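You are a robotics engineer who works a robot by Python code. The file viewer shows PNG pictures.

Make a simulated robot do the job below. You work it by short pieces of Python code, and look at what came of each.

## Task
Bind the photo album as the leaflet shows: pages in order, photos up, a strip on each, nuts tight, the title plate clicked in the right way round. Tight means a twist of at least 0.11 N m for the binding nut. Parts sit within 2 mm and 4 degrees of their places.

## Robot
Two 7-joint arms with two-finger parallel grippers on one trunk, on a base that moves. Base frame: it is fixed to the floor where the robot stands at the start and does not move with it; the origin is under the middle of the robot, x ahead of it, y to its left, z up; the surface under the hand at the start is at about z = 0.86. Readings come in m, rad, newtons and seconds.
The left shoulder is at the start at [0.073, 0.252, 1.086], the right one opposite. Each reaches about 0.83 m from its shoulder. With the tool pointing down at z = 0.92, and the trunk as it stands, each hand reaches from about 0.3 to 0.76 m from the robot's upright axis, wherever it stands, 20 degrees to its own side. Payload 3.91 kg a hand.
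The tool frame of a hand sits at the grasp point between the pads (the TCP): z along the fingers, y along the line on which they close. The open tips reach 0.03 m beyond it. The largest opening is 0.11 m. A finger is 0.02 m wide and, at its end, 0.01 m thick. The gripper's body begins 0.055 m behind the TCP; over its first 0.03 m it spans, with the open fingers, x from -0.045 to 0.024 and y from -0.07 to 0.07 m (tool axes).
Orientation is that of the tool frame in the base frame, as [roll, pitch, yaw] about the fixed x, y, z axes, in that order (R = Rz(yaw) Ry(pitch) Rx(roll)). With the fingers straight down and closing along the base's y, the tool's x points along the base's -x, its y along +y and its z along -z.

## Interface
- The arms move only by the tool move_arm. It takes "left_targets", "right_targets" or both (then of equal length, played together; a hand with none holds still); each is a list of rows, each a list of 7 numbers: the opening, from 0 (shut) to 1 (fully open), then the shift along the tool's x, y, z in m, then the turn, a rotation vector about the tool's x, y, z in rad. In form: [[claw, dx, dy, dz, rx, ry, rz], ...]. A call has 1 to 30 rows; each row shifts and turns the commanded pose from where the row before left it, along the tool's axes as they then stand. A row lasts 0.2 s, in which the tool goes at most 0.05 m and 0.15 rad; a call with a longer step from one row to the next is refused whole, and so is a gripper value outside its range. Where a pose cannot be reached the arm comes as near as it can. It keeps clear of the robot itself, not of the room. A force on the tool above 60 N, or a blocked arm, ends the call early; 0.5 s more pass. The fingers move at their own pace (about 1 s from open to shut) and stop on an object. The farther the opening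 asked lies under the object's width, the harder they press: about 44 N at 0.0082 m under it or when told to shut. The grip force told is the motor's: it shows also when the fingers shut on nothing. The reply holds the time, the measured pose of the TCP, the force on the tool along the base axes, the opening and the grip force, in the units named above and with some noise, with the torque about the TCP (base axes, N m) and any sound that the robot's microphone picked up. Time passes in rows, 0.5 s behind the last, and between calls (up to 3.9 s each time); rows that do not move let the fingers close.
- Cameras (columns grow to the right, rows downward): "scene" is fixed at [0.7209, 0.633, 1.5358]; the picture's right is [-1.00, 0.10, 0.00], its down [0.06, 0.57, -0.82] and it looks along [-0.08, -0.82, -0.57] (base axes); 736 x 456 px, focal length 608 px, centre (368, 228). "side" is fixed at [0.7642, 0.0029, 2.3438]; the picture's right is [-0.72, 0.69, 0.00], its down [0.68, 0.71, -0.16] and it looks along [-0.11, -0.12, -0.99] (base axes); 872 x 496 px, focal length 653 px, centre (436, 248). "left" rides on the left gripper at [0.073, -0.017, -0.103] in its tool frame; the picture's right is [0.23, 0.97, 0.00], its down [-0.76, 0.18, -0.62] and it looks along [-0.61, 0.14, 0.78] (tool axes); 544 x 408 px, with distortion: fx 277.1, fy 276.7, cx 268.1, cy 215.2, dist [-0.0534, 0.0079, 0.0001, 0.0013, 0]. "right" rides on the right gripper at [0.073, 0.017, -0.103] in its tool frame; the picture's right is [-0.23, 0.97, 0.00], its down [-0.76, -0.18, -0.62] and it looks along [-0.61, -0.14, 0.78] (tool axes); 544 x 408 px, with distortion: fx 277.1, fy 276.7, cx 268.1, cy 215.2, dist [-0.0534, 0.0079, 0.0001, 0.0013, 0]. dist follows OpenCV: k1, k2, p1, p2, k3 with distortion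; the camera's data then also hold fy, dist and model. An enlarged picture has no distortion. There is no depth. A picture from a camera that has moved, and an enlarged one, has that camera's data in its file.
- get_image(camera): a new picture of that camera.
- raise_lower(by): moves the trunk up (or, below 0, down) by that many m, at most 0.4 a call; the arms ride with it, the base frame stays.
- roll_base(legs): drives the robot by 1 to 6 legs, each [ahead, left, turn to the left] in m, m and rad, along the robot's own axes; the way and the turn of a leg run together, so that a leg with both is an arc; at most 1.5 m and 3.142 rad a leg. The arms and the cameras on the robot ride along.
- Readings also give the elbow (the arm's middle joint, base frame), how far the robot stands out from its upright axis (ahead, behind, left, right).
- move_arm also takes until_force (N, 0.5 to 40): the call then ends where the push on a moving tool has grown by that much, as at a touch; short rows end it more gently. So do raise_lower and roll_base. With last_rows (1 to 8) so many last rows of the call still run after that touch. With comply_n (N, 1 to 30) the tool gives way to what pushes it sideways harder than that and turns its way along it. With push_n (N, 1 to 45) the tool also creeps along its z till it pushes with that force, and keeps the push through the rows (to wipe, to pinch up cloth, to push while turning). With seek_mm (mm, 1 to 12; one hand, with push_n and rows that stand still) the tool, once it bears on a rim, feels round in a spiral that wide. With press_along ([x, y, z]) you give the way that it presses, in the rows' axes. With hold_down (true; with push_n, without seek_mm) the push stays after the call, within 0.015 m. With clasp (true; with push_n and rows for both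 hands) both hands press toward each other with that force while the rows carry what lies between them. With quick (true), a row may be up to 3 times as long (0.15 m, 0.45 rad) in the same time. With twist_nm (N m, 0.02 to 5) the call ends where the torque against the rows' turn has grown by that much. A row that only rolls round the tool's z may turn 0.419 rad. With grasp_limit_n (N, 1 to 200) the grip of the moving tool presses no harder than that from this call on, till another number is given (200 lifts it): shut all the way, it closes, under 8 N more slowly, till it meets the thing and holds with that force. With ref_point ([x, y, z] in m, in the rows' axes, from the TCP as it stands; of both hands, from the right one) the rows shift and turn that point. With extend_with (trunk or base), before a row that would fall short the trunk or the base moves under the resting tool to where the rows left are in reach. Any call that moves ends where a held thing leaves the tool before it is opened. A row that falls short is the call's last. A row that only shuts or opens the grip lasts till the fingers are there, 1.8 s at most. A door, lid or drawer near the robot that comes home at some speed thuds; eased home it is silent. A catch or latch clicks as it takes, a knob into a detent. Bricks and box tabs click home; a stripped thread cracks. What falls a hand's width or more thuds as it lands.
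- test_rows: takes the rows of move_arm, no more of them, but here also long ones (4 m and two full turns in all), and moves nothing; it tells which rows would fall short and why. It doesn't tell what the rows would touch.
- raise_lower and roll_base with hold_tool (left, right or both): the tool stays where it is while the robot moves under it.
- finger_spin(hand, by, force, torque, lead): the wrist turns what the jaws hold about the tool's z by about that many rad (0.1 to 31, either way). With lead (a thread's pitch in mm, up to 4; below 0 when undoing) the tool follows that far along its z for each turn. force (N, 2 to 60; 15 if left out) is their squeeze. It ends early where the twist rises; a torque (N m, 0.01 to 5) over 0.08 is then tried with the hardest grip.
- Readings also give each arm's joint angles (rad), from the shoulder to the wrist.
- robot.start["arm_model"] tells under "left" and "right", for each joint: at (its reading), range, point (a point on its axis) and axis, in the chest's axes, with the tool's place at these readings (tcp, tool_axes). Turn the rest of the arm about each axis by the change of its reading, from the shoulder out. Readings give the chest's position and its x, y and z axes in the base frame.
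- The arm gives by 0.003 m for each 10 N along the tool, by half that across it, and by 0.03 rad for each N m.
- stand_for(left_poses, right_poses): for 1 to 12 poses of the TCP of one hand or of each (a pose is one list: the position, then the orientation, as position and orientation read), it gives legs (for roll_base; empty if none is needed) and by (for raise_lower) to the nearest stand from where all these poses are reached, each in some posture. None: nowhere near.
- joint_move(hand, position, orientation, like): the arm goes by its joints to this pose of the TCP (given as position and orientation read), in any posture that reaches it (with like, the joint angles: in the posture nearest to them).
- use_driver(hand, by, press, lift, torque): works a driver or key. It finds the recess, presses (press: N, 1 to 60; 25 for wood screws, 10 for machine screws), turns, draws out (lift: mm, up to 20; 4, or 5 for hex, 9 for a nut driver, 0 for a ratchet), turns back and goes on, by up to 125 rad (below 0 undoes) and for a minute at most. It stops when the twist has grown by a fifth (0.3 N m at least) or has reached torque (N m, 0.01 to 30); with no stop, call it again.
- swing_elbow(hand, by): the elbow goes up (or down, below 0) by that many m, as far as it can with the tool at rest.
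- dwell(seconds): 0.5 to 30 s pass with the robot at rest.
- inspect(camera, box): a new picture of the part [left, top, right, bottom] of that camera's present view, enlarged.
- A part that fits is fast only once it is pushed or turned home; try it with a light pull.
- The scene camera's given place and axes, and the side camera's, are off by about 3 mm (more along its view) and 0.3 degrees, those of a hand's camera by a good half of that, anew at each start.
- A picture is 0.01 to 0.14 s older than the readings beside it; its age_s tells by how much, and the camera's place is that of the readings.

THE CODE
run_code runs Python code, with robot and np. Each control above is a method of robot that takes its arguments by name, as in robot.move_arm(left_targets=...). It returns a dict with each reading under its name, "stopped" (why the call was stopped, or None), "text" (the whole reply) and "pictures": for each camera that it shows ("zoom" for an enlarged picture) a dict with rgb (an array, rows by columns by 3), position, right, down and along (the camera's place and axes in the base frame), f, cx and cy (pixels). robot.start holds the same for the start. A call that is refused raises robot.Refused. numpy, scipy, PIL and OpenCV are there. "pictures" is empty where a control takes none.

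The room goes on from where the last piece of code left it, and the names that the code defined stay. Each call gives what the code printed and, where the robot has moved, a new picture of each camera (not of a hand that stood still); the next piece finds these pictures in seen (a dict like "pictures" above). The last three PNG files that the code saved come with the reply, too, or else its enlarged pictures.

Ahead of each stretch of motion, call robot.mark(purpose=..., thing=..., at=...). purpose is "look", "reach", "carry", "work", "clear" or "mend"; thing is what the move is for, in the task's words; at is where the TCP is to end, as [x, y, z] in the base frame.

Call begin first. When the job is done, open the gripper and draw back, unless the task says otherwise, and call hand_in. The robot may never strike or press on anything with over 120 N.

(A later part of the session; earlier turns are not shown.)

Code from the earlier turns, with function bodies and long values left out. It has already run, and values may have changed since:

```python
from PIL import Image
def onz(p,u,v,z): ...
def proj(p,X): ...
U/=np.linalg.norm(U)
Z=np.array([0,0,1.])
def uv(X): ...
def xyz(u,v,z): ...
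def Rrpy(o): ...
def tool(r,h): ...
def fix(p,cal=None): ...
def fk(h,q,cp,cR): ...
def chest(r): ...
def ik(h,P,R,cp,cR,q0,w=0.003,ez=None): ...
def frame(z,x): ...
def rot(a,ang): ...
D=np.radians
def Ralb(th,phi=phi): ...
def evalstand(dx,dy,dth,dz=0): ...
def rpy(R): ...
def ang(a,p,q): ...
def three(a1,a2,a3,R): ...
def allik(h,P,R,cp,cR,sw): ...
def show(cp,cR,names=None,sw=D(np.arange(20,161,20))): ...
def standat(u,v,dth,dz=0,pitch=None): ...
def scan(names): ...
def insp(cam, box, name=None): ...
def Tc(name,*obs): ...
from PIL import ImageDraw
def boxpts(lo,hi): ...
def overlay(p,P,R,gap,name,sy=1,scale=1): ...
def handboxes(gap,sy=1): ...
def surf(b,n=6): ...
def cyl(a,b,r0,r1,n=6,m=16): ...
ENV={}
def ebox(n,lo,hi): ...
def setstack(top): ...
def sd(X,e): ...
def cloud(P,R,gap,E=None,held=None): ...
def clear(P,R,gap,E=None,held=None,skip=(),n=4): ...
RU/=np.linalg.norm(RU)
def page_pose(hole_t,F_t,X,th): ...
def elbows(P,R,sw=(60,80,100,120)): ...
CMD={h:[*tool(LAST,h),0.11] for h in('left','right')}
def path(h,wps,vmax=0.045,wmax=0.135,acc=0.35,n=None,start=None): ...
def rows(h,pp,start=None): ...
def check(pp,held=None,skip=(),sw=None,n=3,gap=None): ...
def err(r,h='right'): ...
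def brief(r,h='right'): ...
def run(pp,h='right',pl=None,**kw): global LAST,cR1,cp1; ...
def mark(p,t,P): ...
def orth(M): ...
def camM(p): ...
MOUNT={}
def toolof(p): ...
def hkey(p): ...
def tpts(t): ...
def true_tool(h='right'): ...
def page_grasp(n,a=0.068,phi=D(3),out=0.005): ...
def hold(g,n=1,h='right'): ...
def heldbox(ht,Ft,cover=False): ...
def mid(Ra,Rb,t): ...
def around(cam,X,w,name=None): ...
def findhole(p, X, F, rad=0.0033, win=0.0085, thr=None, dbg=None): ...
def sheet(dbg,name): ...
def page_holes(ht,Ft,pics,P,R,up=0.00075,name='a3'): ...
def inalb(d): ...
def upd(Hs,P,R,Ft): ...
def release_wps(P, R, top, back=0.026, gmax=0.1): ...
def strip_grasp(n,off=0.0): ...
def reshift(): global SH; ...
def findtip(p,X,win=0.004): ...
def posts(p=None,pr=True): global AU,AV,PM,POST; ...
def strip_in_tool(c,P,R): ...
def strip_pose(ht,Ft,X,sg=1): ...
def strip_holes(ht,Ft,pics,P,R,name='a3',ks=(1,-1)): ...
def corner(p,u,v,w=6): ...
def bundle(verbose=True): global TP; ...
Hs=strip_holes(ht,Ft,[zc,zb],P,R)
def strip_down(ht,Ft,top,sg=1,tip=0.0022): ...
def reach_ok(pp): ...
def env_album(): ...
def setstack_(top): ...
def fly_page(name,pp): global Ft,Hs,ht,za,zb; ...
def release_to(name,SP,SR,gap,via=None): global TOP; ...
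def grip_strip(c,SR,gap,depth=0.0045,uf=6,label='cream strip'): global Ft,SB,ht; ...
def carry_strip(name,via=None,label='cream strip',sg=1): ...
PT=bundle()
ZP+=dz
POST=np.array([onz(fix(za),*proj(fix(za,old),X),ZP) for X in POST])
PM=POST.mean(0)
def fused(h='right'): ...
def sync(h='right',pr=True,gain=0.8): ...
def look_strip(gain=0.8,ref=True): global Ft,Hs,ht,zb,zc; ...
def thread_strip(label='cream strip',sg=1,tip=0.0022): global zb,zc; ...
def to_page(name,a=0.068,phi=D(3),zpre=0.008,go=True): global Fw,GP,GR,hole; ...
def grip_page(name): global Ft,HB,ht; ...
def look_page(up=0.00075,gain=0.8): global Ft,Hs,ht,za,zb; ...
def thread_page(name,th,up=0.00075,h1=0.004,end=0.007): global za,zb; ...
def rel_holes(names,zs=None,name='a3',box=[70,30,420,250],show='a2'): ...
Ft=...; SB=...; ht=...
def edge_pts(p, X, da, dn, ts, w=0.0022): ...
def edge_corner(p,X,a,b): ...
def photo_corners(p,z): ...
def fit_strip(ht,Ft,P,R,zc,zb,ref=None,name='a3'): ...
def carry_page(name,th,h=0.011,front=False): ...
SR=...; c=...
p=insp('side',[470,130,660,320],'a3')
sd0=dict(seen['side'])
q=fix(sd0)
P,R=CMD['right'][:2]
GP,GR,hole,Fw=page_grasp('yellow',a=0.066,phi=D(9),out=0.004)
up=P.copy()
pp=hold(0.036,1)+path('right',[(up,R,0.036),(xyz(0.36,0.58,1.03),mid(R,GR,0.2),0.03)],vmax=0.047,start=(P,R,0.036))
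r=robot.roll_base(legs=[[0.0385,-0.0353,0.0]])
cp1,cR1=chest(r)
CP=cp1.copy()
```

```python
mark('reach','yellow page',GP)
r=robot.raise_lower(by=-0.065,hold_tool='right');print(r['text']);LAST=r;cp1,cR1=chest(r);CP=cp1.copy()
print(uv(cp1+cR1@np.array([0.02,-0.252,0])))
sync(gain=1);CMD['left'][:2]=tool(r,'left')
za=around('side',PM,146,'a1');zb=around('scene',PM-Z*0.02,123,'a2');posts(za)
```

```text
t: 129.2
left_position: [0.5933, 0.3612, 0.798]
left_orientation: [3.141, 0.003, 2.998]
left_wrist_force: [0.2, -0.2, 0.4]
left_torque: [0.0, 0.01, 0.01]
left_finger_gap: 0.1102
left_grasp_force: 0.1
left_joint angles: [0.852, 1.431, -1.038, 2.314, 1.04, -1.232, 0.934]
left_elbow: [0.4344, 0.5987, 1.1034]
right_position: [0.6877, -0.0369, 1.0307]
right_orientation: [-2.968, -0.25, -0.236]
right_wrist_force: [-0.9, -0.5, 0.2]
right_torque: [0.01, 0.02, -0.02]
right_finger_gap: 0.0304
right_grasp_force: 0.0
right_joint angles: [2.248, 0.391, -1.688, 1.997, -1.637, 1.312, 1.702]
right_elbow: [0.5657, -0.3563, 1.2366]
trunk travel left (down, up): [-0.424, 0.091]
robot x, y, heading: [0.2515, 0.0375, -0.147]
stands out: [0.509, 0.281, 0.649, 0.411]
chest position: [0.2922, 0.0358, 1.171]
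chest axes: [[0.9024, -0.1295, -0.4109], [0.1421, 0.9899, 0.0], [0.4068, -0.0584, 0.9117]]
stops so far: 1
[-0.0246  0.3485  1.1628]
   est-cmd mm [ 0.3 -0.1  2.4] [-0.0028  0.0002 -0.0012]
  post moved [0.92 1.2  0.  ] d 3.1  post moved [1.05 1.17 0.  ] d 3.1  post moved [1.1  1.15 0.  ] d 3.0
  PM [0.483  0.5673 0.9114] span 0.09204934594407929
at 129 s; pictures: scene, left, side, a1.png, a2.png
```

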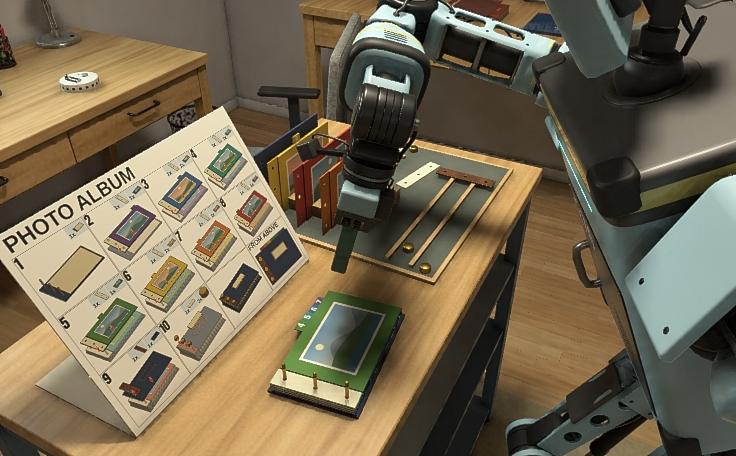

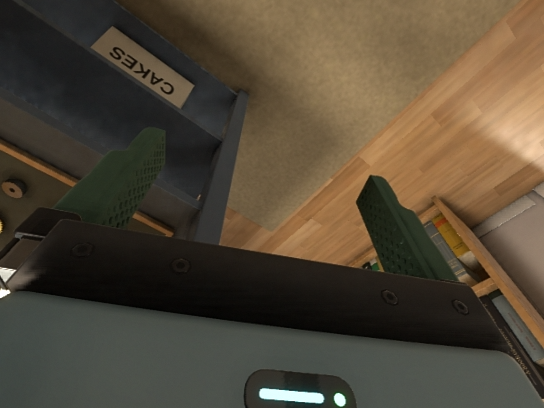

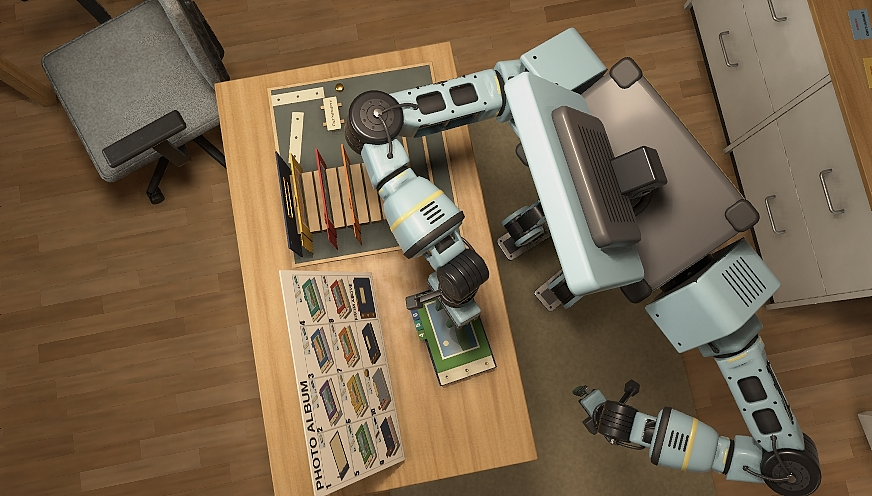

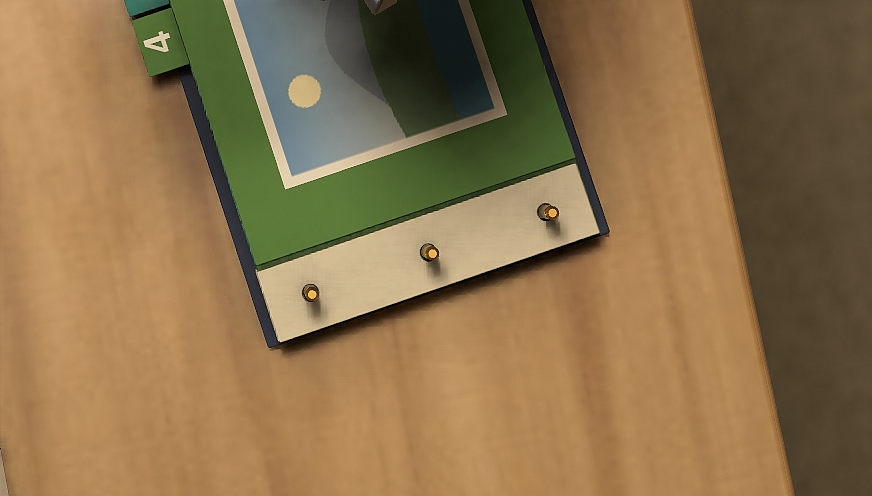

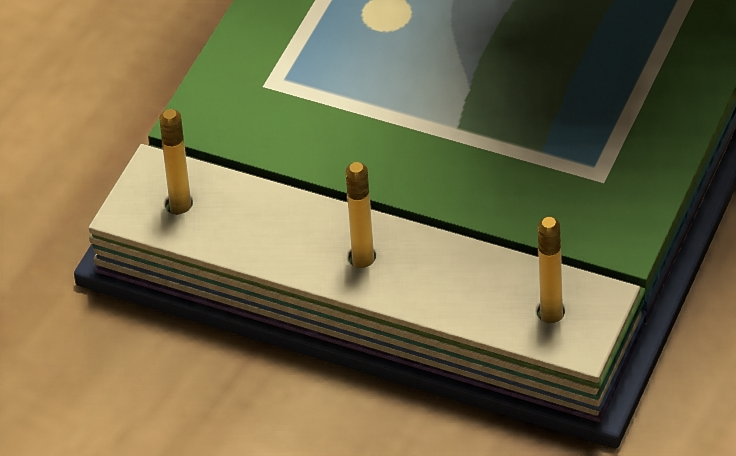

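```python
def to_page(name,a=0.068,phi=D(3),zpre=0.008,go=True,out=0.004,release=True):
    global GP,GR,hole,Fw
    P,R=CMD['right'][:2];GP,GR,hole,Fw=page_grasp(name,a=a,phi=phi,out=out);v=uv(GP)[1]
    up=P.copy();up[2]=max(ZP+0.03+0.008,P[2]+0.02)
    wps=[(up,R,0.036),(xyz(0.29,0.64+0.15*(v-0.7),1.05),mid(R,GR,0.3),0.03)] if release else [(xyz(0.2,0.69,1.075),mid(R,GR,0.35),0.025)]
    wps+=[(xyz(0.0,0.71+0.7*(v-0.7),1.075),mid(R,GR,0.8),0.02),(GP-RU*0.05+Z*0.08,mid(R,GR,0.99),0.015),(GP-RU*0.038+Z*zpre,GR,0.015)]
    pp=(hold(0.036,1) if release else [])+path('right',wps,vmax=0.047,wmax=0.14,start=(P,R,0.036 if release else CMD['right'][2]))
    check(pp[3:],sw=105,n=6)
    if reach_ok(pp) and reach_ok(pp+path('right',[(GP,GR,0.015)],start=pp[-1])) and go:
        mark('reach',name+' page' if name!='cover' else 'cover',GP);r=run(pp);sync();return True
env_album()
if to_page('yellow',a=0.066,phi=D(8),zpre=0.015,out=0.007,release=False):
    t=around('side',CMD['right'][0]+U*0.02,146);overlay(t,*CMD['right'][:2],0.015,'a1.png')
    z=insp('right',[135,20,475,260]);q=dict(z);P,R=CMD['right'][:2];M=R@MOUNT['right'][1];q['position']=P+R@MOUNT['right'][0];q['right'],q['down'],q['along']=M.T
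    im=Image.fromarray(z['rgb']);d=ImageDraw.Draw(im)
    for n in('orange','red','yellow','cover'):
        w=proj(fix(q),PT['top_'+n]);d.ellipse([w[0]-2,w[1]-2,w[0]+2,w[1]+2],outline=(0,255,255))
    im.save('a2.png')
```

```text
13 rows [(10.5, ('f1', 'cover'), 12), (14.6, ('f1', 'yellow'), 12), (14.8, ('f2', 'yellow'), 12), (31.9, ('f2', 'cover'), 12), (36.2, ('f1b', 'cover'), 12), (36.3, ('f1', 'orange'), 3)]
  reach 0.315 0.6 every row is in reach
  reach 0.315 0.6 every row is in reach
t 132.9 uvz [-0.0811  0.8637  0.9481] err mm [ 1.  -0.4 -1.9] rot [0.0066 0.     0.0012] F [0.1, -0.4, 0.2] T [-0.02, 0.01, 0.02] gap 0.0152 0.1 
   q [1.667, 1.265, -1.827, 0.906, 0.188, 1.477, -2.059] elbow [-0.249  0.588  1.115] chest z 1.1712 stopped None
   >> right joints allow a turn about the tool's z of: [5.236, -0.873]
   >> stops so far: 1
   est-cmd mm [ 0.3  0.1 -1.4] [0.0054 0.0006 0.0004]
at 133 s; pictures: scene, right, side, a1.png, a2.png
```

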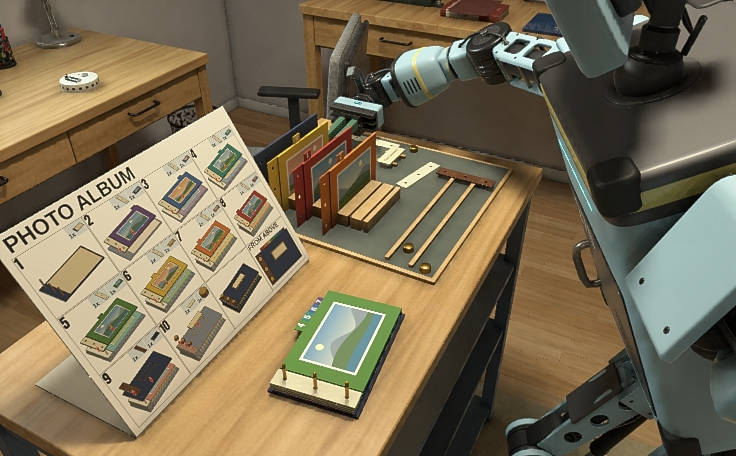

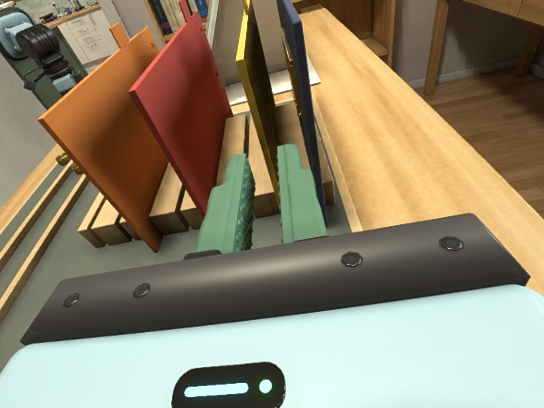

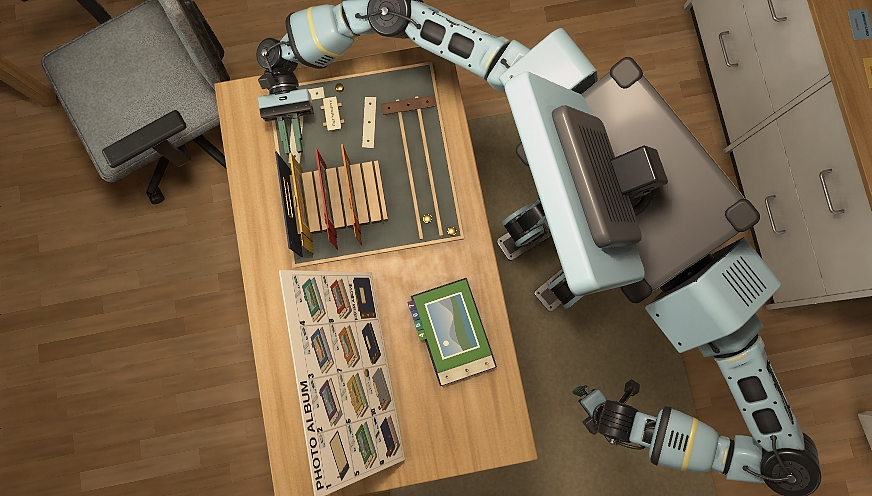

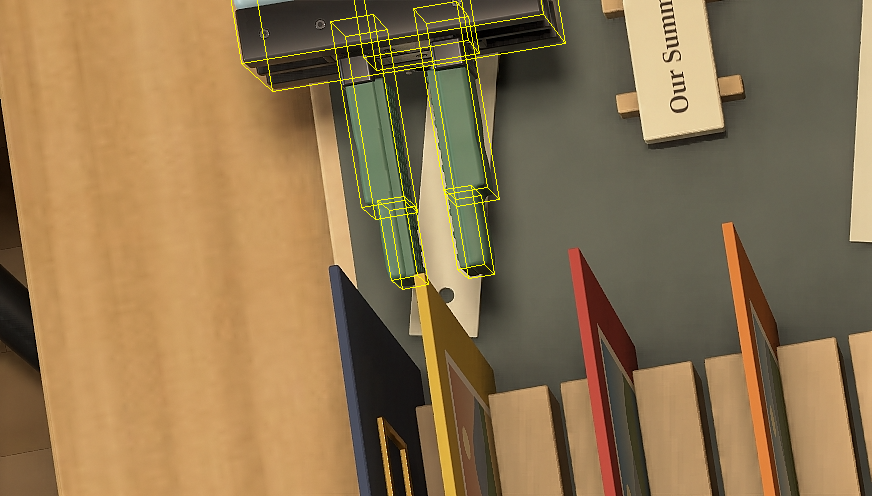

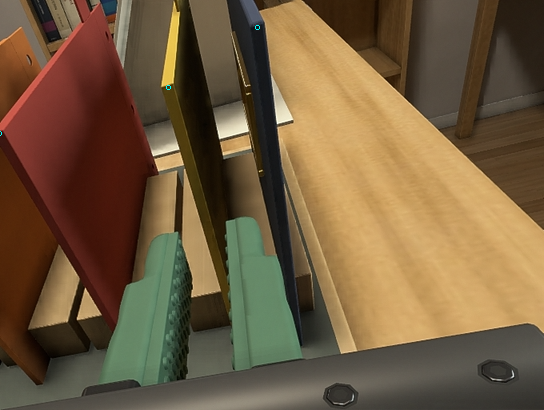

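```python
if grip_page('yellow'):
    pp=carry_page('yellow',11);ok=reach_ok(pp)
    for sw in(70,85):
        print(sw,elbows(*pp[-1][:2],[sw])[sw][1][2]);check(pp[-6:],sw=sw,gap=0.004)
```

```text
t 134.2 uvz [-0.045   0.8635  0.932 ] err mm [-0.9 -0.8 -3. ] rot [-0.001   0.0028  0.0026] F [-0.3, -0.3, -0.2] T [-0.01, -0.02, 0.02] gap 0.0152 0.1 
   q [1.639, 1.239, -1.806, 0.986, 0.197, 1.372, -2.094] elbow [-0.246  0.593  1.108] chest z 1.1712 stopped None
   >> right joints allow a turn about the tool's z of: [5.236, -0.873]
   >> stops so far: 1
   est-cmd mm [-0.6  0.1 -2.7] [-0.0018  0.0037  0.0004]
t 134.7 uvz [-0.0449  0.8635  0.9321] err mm [-0.5 -0.8 -1.3] rot [0.     0.0026 0.0023] F [0.1, -0.5, 0.1] T [0.01, 0.01, -0.03] gap 0.0028 44.1 
   q [1.639, 1.239, -1.806, 0.986, 0.199, 1.372, -2.094] elbow [-0.246  0.593  1.108] chest z 1.1712 stopped None
   >> right joints allow a turn about the tool's z of: [5.236, -0.873]
   >> stops so far: 1
19 rows [(12.6, ('held', 'posts'), 18), (20.7, ('held', 'cover'), 0), (26.6, ('held', 'red'), 5), (32.0, ('held', 'orange'), 6), (34.8, ('held', 'album'), 18), (35.0, ('f1', 'rack'), 0), (35.0, ('f2', 'rack'), 0)]
  over rack [-15, 14, 56, 98, 129, 136, 141, 145, 151] [0, 0, 0, 0, -14, -50, -86, -121, -155]
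  reach 0.32 0.587 every row is in reach
70 0.9900231847700689
6 rows [(38.2, ('cam', 'orange'), 2), (45.8, ('wrist', 'orange'), 4), (48.2, ('body', 'rails'), 5)]
85 1.049700236578977
6 rows [(38.2, ('cam', 'orange'), 2), (47.5, ('fore', 'orange'), 5), (48.2, ('body', 'rails'), 5)]
at 135 s; pictures: scene, right, side
```

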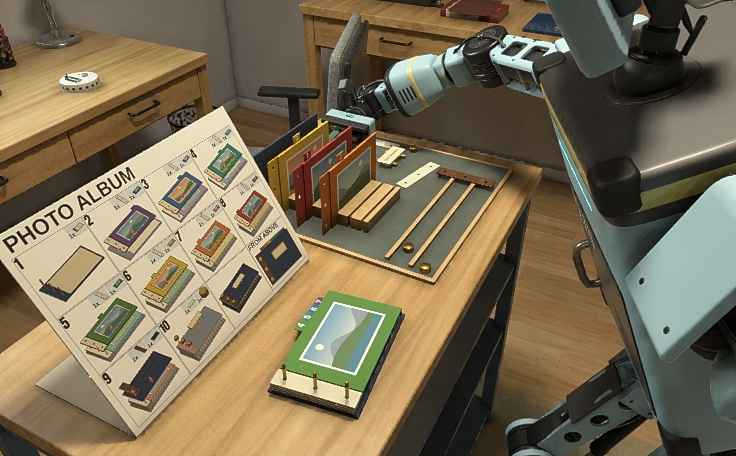

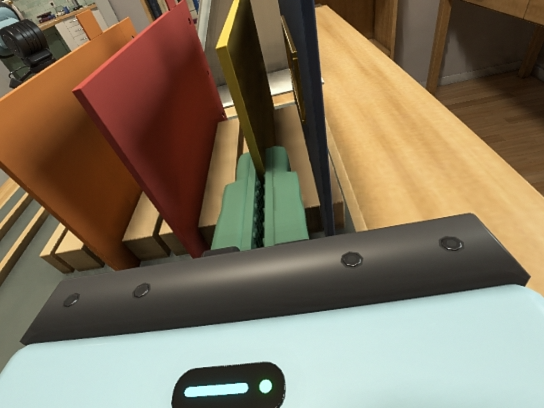

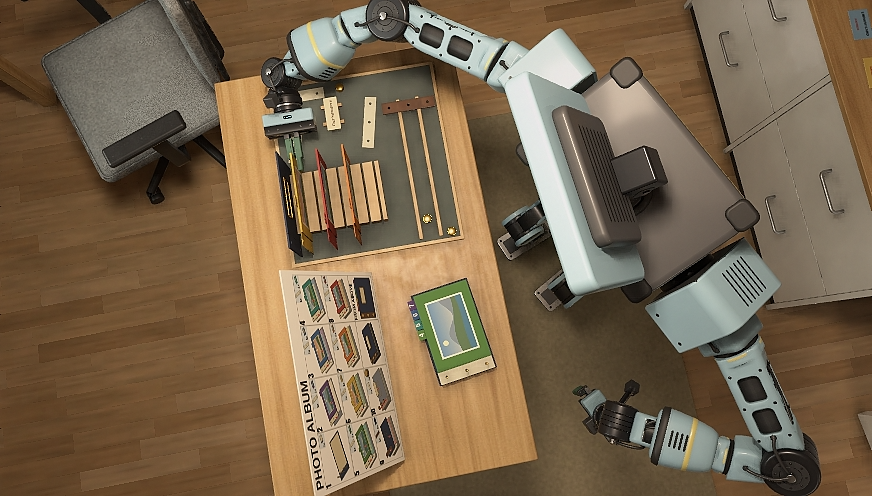

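```python
fly_page('yellow',pp)
if np.abs(inalb(Hs-POST)[:,:2]).max()<5 and inalb(Hs-POST)[:,2].min()>5: thread_page('yellow',11,end=0.006)
```

```text
t 138.9 uvz [0.2922 0.5988 0.9586] err mm [ 1.7  1.1 -2.5] rot [-0.0014 -0.0006 -0.0013] F [-1.0, 0.3, -0.1] T [-0.04, 0.02, -0.02] gap 0.0028 44.3 
   q [1.581, 1.012, -1.637, 2.091, -0.239, 0.269, -0.201] elbow [-0.184  0.63   1.08 ] chest z 1.1706 stopped None
   >> right joints allow a turn about the tool's z of: [4.363, -3.665]
   >> stops so far: 1
   est-cmd mm [ 1.3  1.7 -1.8] [-0.0026 -0.0006  0.0004]
     side d 6.27 res 0.02 n 48     scene d 6.46 res 0.03 n 48  vs model [-0.5 -0.2 -0.6] ray miss 0.06
     side d 6.28 res 0.04 n 48     scene d 6.35 res 0.04 n 48  vs model [-0.6 -0.1 -0.6] ray miss 0.02
     side d 6.20 res 0.03 n 48     scene d 6.35 res 0.05 n 48  vs model [-0.9 -0.1 -0.6] ray miss 0.02
[[ 0.35  1.24  8.88]
 [ 0.13  1.29  8.86]
 [-0.07  1.31  8.73]]
t 139.8 uvz [0.2891 0.5946 0.9534] err mm [-1.9 -2.3 -1.3] rot [-0.0028 -0.0033 -0.0039] F [0.4, 0.1, -0.2] T [-0.08, -0.01, -0.02] gap 0.0028 43.7 
   q [1.562, 1.016, -1.634, 2.1, -0.241, 0.251, -0.211] elbow [-0.185  0.627  1.078] chest z 1.1706 stopped None
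   >> right joints allow a turn about the tool's z of: [4.363, -3.665]
   >> stops so far: 1
   est-cmd mm [-1.8 -1.7 -0.7] [-0.0027 -0.004  -0.0043]
     side d 6.26 res 0.03 n 48     scene d 6.42 res 0.04 n 48  vs model [ 0.2 -0.4  0.5] ray miss 0.23
     side d 6.28 res 0.04 n 48     scene d 6.33 res 0.04 n 48  vs model [-0.  -0.4  0.4] ray miss 0.22
     side d 6.26 res 0.04 n 48     scene d 6.30 res 0.06 n 48  vs model [-0.2 -0.3  0.2] ray miss 0.25
[[-0.52 -0.86  3.89]
 [-0.67 -0.79  3.81]
 [-0.73 -0.73  3.59]]
6 rows [(16.6, ('body', 'rails'), 5), (17.6, ('body', 'rimL'), 5), (22.4, ('body', 'tray'), 5), (22.8, ('body', 'table'), 5)]
t 141.5 uvz [0.2906 0.5958 0.9289] err mm [-0.3 -0.9 -0.2] rot [-0.0002  0.0039 -0.0002] F [-1.6, -0.5, -0.6] T [-0.04, 0.04, 0.0] gap 0.0028 43.7 
   q [1.459, 0.993, -1.583, 2.047, -0.239, 0.279, -0.278] elbow [-0.184  0.625  1.058] chest z 1.1706 stopped None
   >> right joints allow a turn about the tool's z of: [4.538, -3.491]
   >> stops so far: 1
   est-cmd mm [-0.8 -0.2  0.1] [-0.0005  0.0035 -0.0001]
at 141 s; pictures: scene, right, side, a3.png, a1.png, a2.png
```

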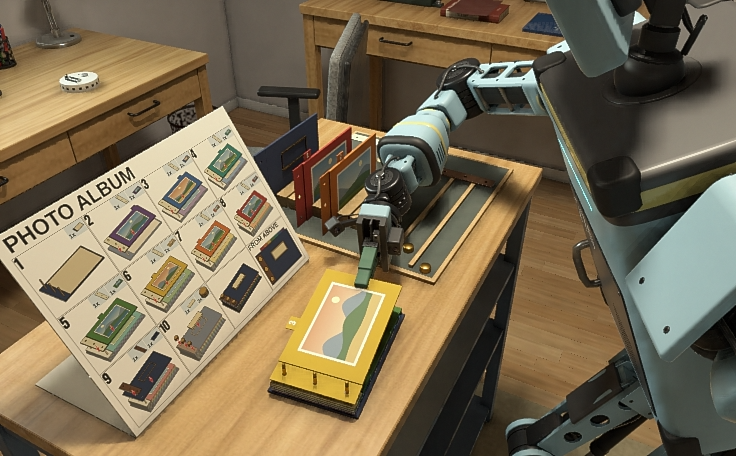

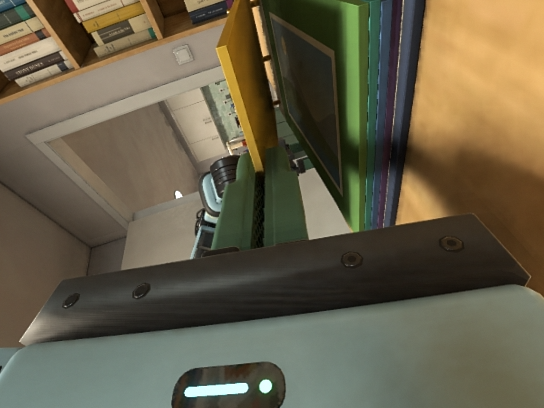

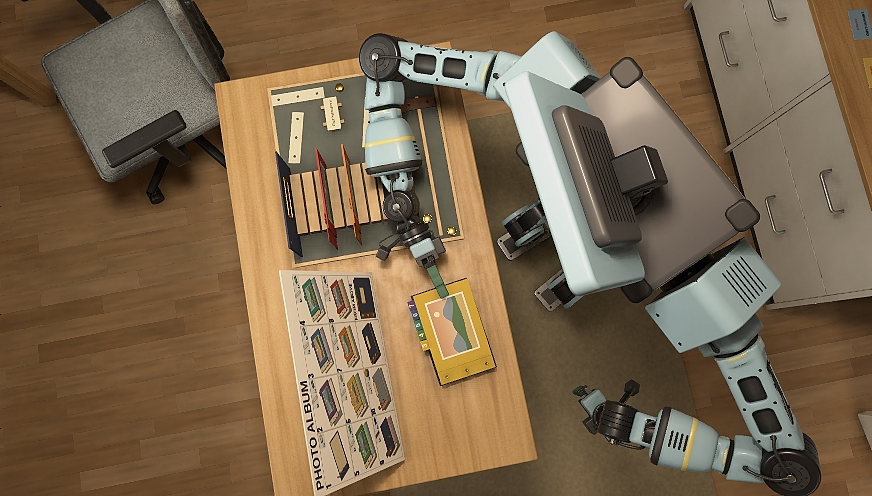

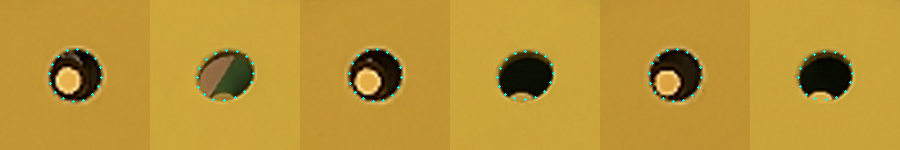

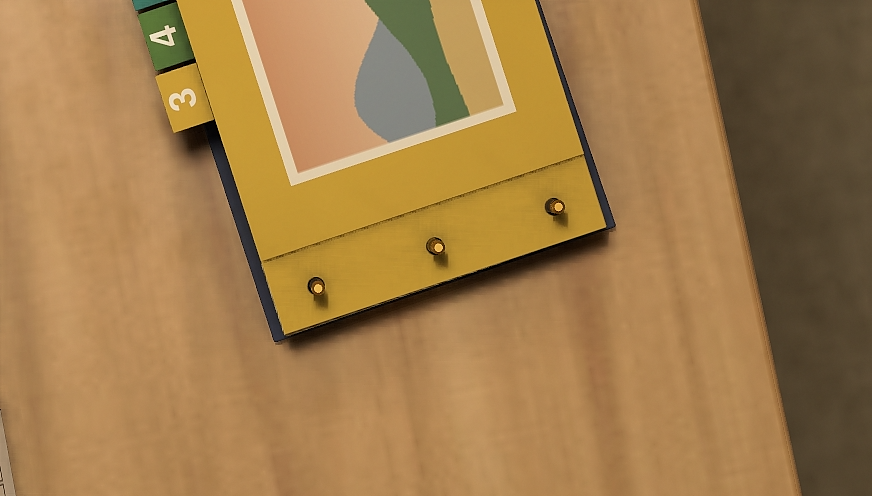

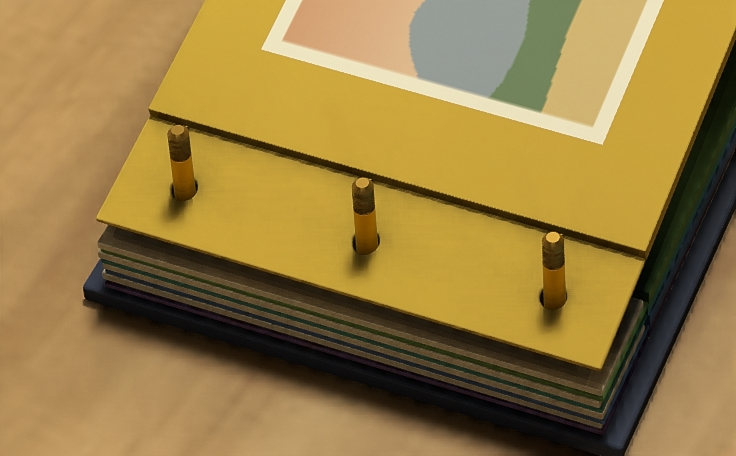

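```python
def flat_grasp(n,sg):
    c=PT[n+'_1'].copy();d=PT[n+'_0']-c;d[2]=0;d/=np.linalg.norm(d);return c,frame(-Z,d*sg)
c,SR=flat_grasp('s5',1);print(uv(c),uv(SR[:,0]))
if release_to('yellow page',c+Z*0.042,SR,0.036,via=[(xyz(0.10,0.64,0.99),0.45),(xyz(-0.06,0.675,0.98),0.85)]):
    ZA=za=around('side',PM,146,'a1');posts(za)
    o=rel_holes(['s5_0','s5_1','s5_2'])
```

```text
[-0.1228  0.6914  0.8723] [-0.9786 -0.206   0.    ]
g 0.05100000000000004
27 rows [(4.2, ('f1', 'album'), 0), (5.4, ('f1b', 'album'), 0), (9.1, ('f1', 'br'), 26), (15.3, ('f1', 'tray'), 26), (15.3, ('f2', 'tray'), 26), (16.4, ('body', 'rails'), 0), (17.4, ('body', 'rimL'), 0), (22.1, ('body', 'tray'), 0)]
  reach 0.294 0.384 every row is in reach
t 148.0 uvz [-0.1232  0.692   0.9142] err mm [-0.4  0.7 -0.1] rot [ 0.0065 -0.0037 -0.0029] F [-0.4, 0.2, -0.3] T [0.0, 0.0, 0.01] gap 0.0362 0.0 
   q [2.438, 1.754, -2.166, 2.128, -1.719, 1.491, 2.639] elbow [-0.333  0.47   1.135] chest z 1.1735 stopped None
   >> right joints allow a turn about the tool's z of: [0.349, -5.585]
   >> stops so far: 1
   est-cmd mm [0.  1.3 0.8] [ 0.0055 -0.0039 -0.0012]
  post moved [-0.03 -0.02  0.  ] d 3.1  post moved [-0.05 -0.02  0.  ] d 3.1  post moved [-0.02 -0.05  0.  ] d 3.0
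  PM [0.4829 0.5673 0.9114] span 0.09207620526344835
   s5_0 vs model [0.12 0.25 0.  ] d 6.41 in tool [45.9  0.6 42.8]
   s5_1 vs model [0.45 0.3  0.  ] d 6.46 in tool [-0.4  0.6 42.6]
   s5_2 vs model [0.55 0.39 0.  ] d 6.4 in tool [-46.5   0.7  42.4]
at 148 s; pictures: scene, right, side, a1.png, a2.png, a3.png
```

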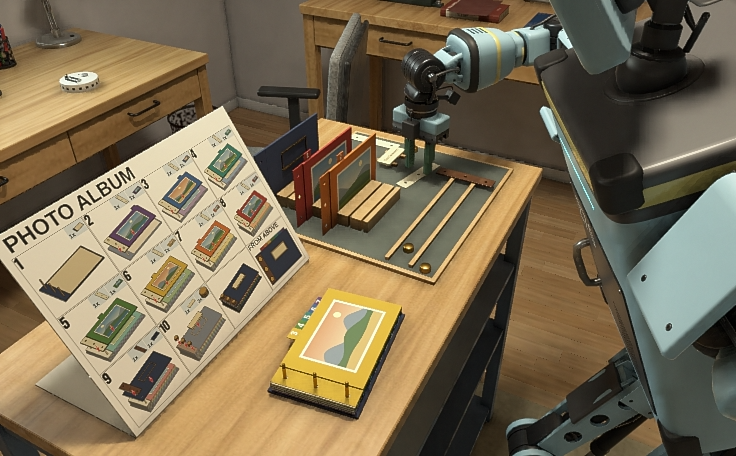

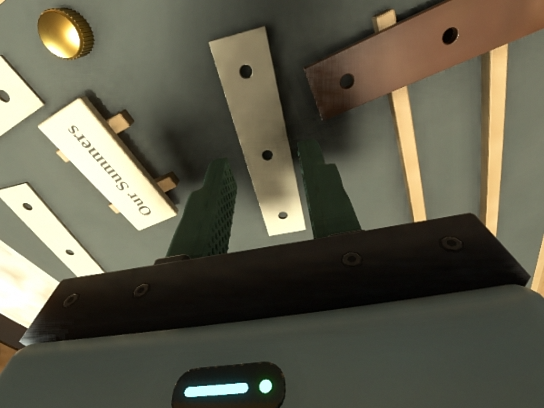

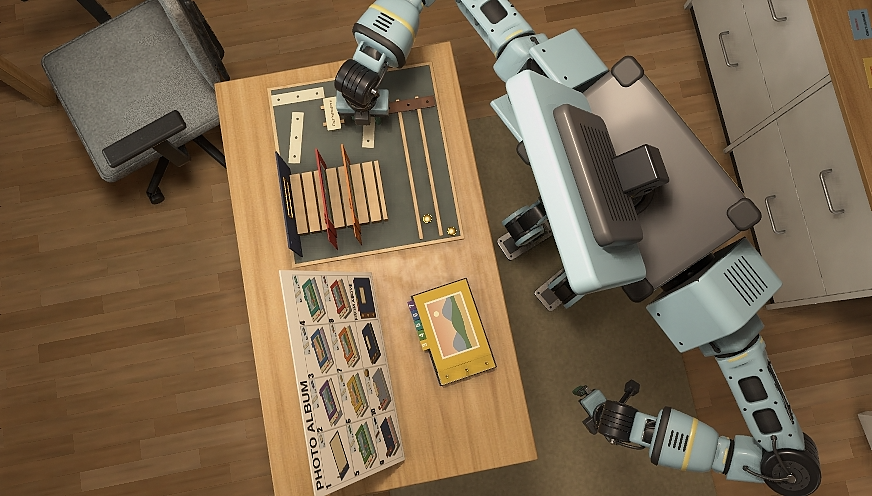

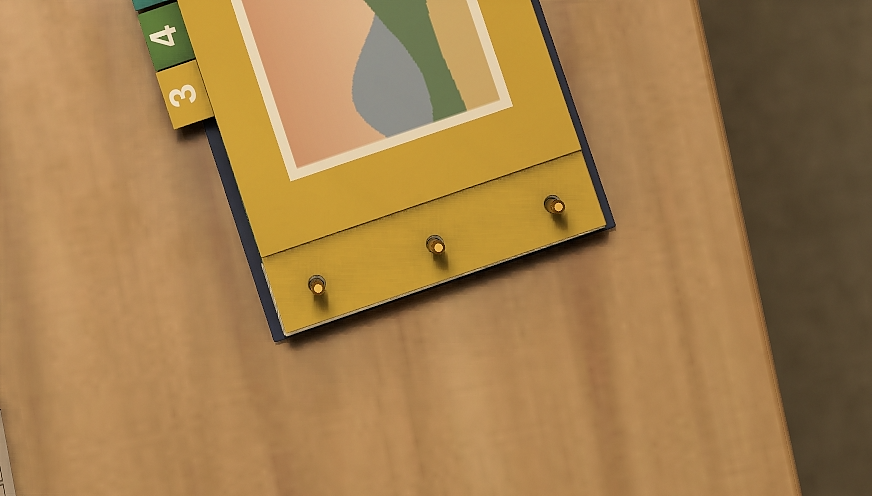

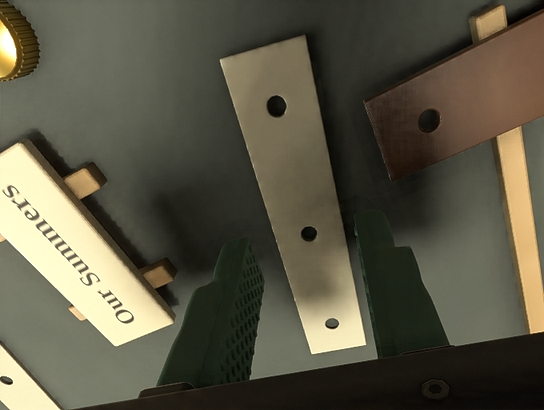

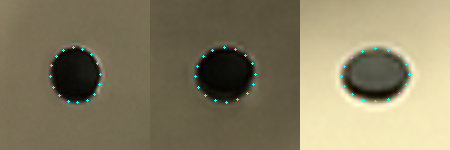

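```python
rpl=insp('right',[20,80,220,240],'a3');rpl_pose=[x.copy() for x in CMD['right'][:2]]
def grip_flat(c,SR,gap=0.034):
    global ht,Ft,SB
    SP=c+Z*(0.030-0.0055)
    pp=path('right',[(c+Z*0.033,SR,gap),(SP,SR,gap)],vmax=0.0035,acc=0.7)
    mark('reach','cream strip',SP);r=run(pp,until_force=4);P,R=sync(gain=1 if r['stopped'] else 0.5)
    print('  tips below the strip top by',round((c[2]-(P[2]-0.03))*1000,1))
    if c[2]-(P[2]-0.03)<0.0012:return False
    r=run(hold(0.0))
    ht,Ft=strip_in_tool(c,P,R);SB=ht+boxpts([-.062,-.0135,0],[.062,.0135,.003])@Ft.T;print('  in tool',ht)
    return 0.023<r['right_finger_gap']<0.028
c=o['s5_1'];ok=grip_flat(c,SR)
zc=insp('right',[150,45,390,250],'a1');zb=around('scene',c,123,'a2')
```

```text
t 149.9 uvz [-0.1217  0.6897  0.8986] err mm [ 0.6 -2.   1.8] rot [-0.0032  0.0024 -0.0019] F [0.1, 0.6, 0.4] T [0.01, -0.02, -0.01] gap 0.0342 0.1 
   q [2.407, 1.751, -2.187, 2.128, -1.745, 1.435, 2.646] elbow [-0.332  0.469  1.134] chest z 1.1735 stopped stopped in row 6 (right hand): the force on the tool changed by as much as was asked; the commanded pose now lies on the row's line, as far along as the tool got
   >> right joints allow a turn about the tool's z of: [0.349, -5.585]
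   >> stops so far: 1
   >> stopped in row 6 (right hand): the force on the tool changed by as much as was asked; the commanded pose now lies on the row's line, as far along as the tool got
   est-cmd mm [ 0.9 -1.1  2.6] [-0.0028  0.0007 -0.0009]
  tips below the strip top by 2.9
t 150.6 uvz [-0.1218  0.6896  0.8987] err mm [-0.4 -1.  -0.7] rot [-0.0003  0.0017 -0.001 ] F [-0.3, -0.2, 0.7] T [0.03, 0.02, 0.01] gap 0.0257 43.4 
   q [2.407, 1.751, -2.187, 2.128, -1.745, 1.435, 2.646] elbow [-0.332  0.469  1.134] chest z 1.1735 stopped None
   >> right joints allow a turn about the tool's z of: [0.349, -5.585]
   >> stops so far: 1
  in tool [0.0007 0.     0.0271]
at 151 s; pictures: scene, right, side, a3.png, a1.png, a2.png
```

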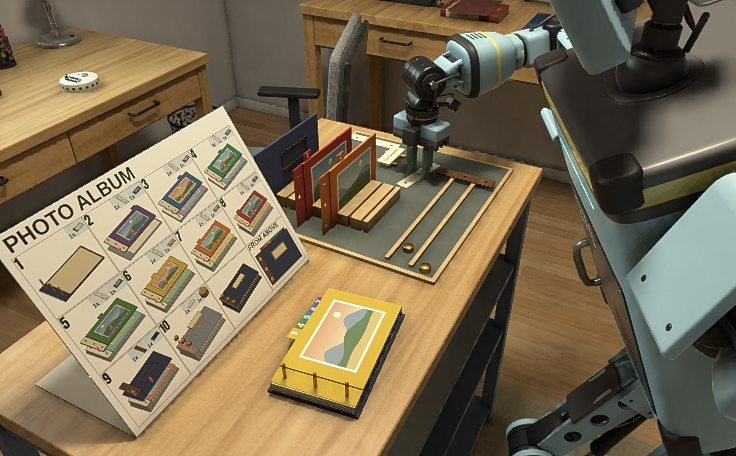

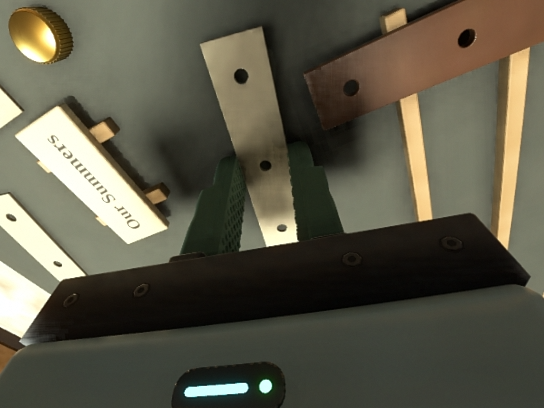

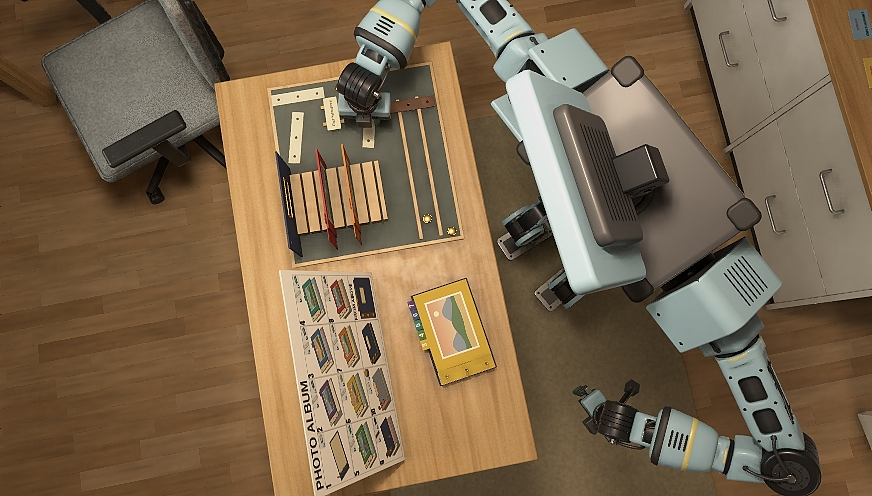

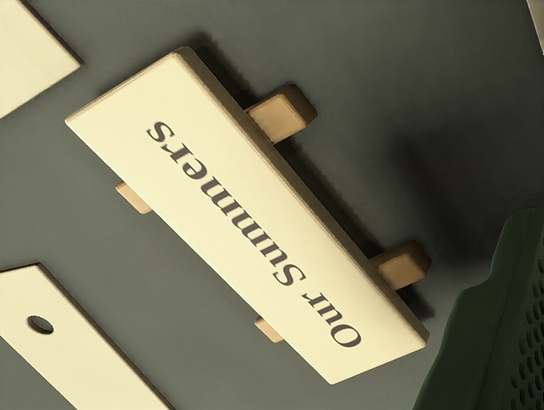

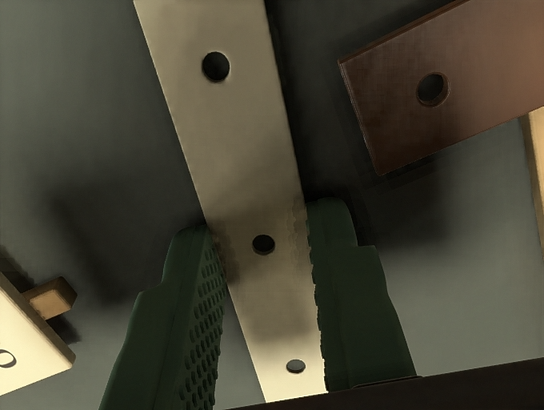

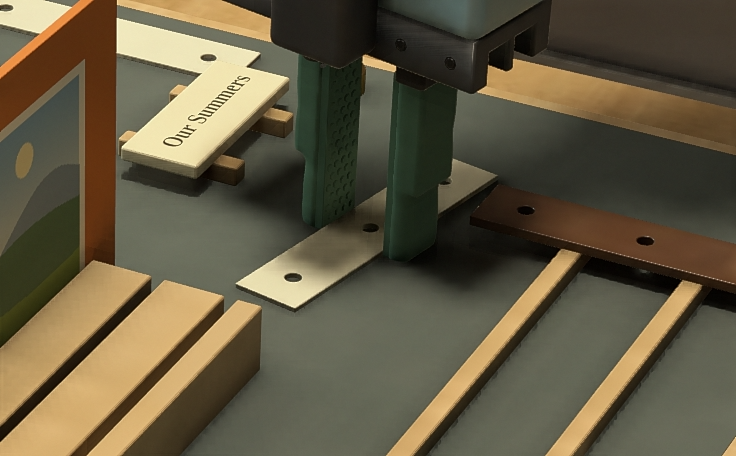

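```python
def carry_strip(name,via=None,label='cream strip',sg=1,lift=0.025):
    env_album();P,R=CMD['right'][:2];ENV.pop(name,None)
    HP_,HR_=strip_pose(ht,Ft,PM+Z*0.009,sg)
    wps=[(P+Z*lift,R,0)]+[(p,mid(R,HR_,t),0) for p,t in(via or [(P+Z*0.06+U*0.08,0.2)])]+[(HP_+Z*0.04-U*0.05,mid(R,HR_,0.98),0),(HP_+Z*0.018-U*0.003,HR_,0),(HP_,HR_,0)]
    pp=path('right',wps,vmax=0.047)
    check(pp[1:],held=SB,sw=105,gap=0.026,n=8)
    return pp if reach_ok(pp) else None
def fly_strip(pp,label='cream strip',**kw):
    mark('carry',label,pp[-1][0]);r=run(pp)
    if r['right_finger_gap']>0.02 and not r['stopped']: look_strip(**kw)
pp=carry_strip('s5',via=[(xyz(-0.07,0.675,0.972),0.15),(xyz(0.15,0.63,0.99),0.6)],lift=0.035)
if pp: fly_strip(pp)
```

```text
19 rows [(6.0, ('held', 'posts'), 18), (12.2, ('f1', 'posts'), 18), (12.2, ('f2', 'posts'), 18), (28.7, ('held', 'album'), 18), (28.9, ('f1', 'album'), 18), (28.9, ('f2', 'album'), 18), (29.1, ('body', 'orange'), 2), (35.8, ('held', 'br'), 0)]
  reach 0.312 0.554 every row is in reach
t 155.0 uvz [0.4824 0.5641 0.947 ] err mm [-0.5 -2.5 -0.5] rot [0.0011 0.0024 0.0027] F [-0.6, 0.2, 0.5] T [0.0, 0.01, 0.0] gap 0.0257 44.3 
   q [2.1, -0.131, -1.827, 1.258, -1.368, 1.347, 1.655] elbow [0.181 0.609 1.2  ] chest z 1.1771 stopped None
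   >> right joints allow a turn about the tool's z of: [1.396, -4.538]
   >> stops so far: 1
   est-cmd mm [-0.1 -1.5  0.3] [0.0021 0.0007 0.0037]
  poor hole 1 right (np.float64(216.15626691865273), np.float64(66.10286305554365), np.float64(0.0029945750220390444), 4.1438361950207414e-05, 16)
  poor hole 1 scene (np.float64(186.45064066598854), np.float64(147.3723936093054), np.float64(0.0032071265793626553), 2.6150844826330162e-05, 22)
  poor hole -1 right (np.float64(295.9881650681631), np.float64(366.54605216596855), np.float64(0.0031853947238938167), 7.00318694778889e-05, 23)
  poor hole -1 scene (np.float64(568.9249721492579), np.float64(253.78976937080256), np.float64(0.003227466580466201), 3.5475005347286506e-05, 25)
code68:8: RuntimeWarning: invalid value encountered in scalar divide
  out.append(proj(q,X+da*t+dn*(s[i-2:i+3]@k/k.sum())))
Traceback (most recent call last):
  File "code81", line 11, in fly_strip
    if r['right_finger_gap']>0.02 and not r['stopped']: look_strip(**kw)
                                                        ~~~~~~~~~~^^^^^^
  File "code56", line 53, in look_strip
    Hs=fit_strip(ht,Ft,P,R,zc,zb,photo_corners(ZA,TOP) if ref is True else ref);print('  seen',inalb(Hs-POST[[0,2]]).tolist())
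  File "code68", line 33, in fit_strip
    for X,k in zip(ref,(1,-1)): C.append((X,edge_corner(hand0(rp,P,R),X,-AU,-AV*k)))
                                            ~~~~~~~~~~~^^^^^^^^^^^^^^^^^^^^^^^^^^^
  File "code68", line 14, in edge_corner
    t=np.linalg.solve(np.array([[L[0][0],-L[1][0]],[L[0][1],-L[1][1]]]),L[1][2:]-L[0][2:]);return L[0][2:]+t[0]*L[0][:2]
numpy.linalg.LinAlgError: Singular matrix
at 155 s; pictures: scene, right, side, a1.png, a2.png
```

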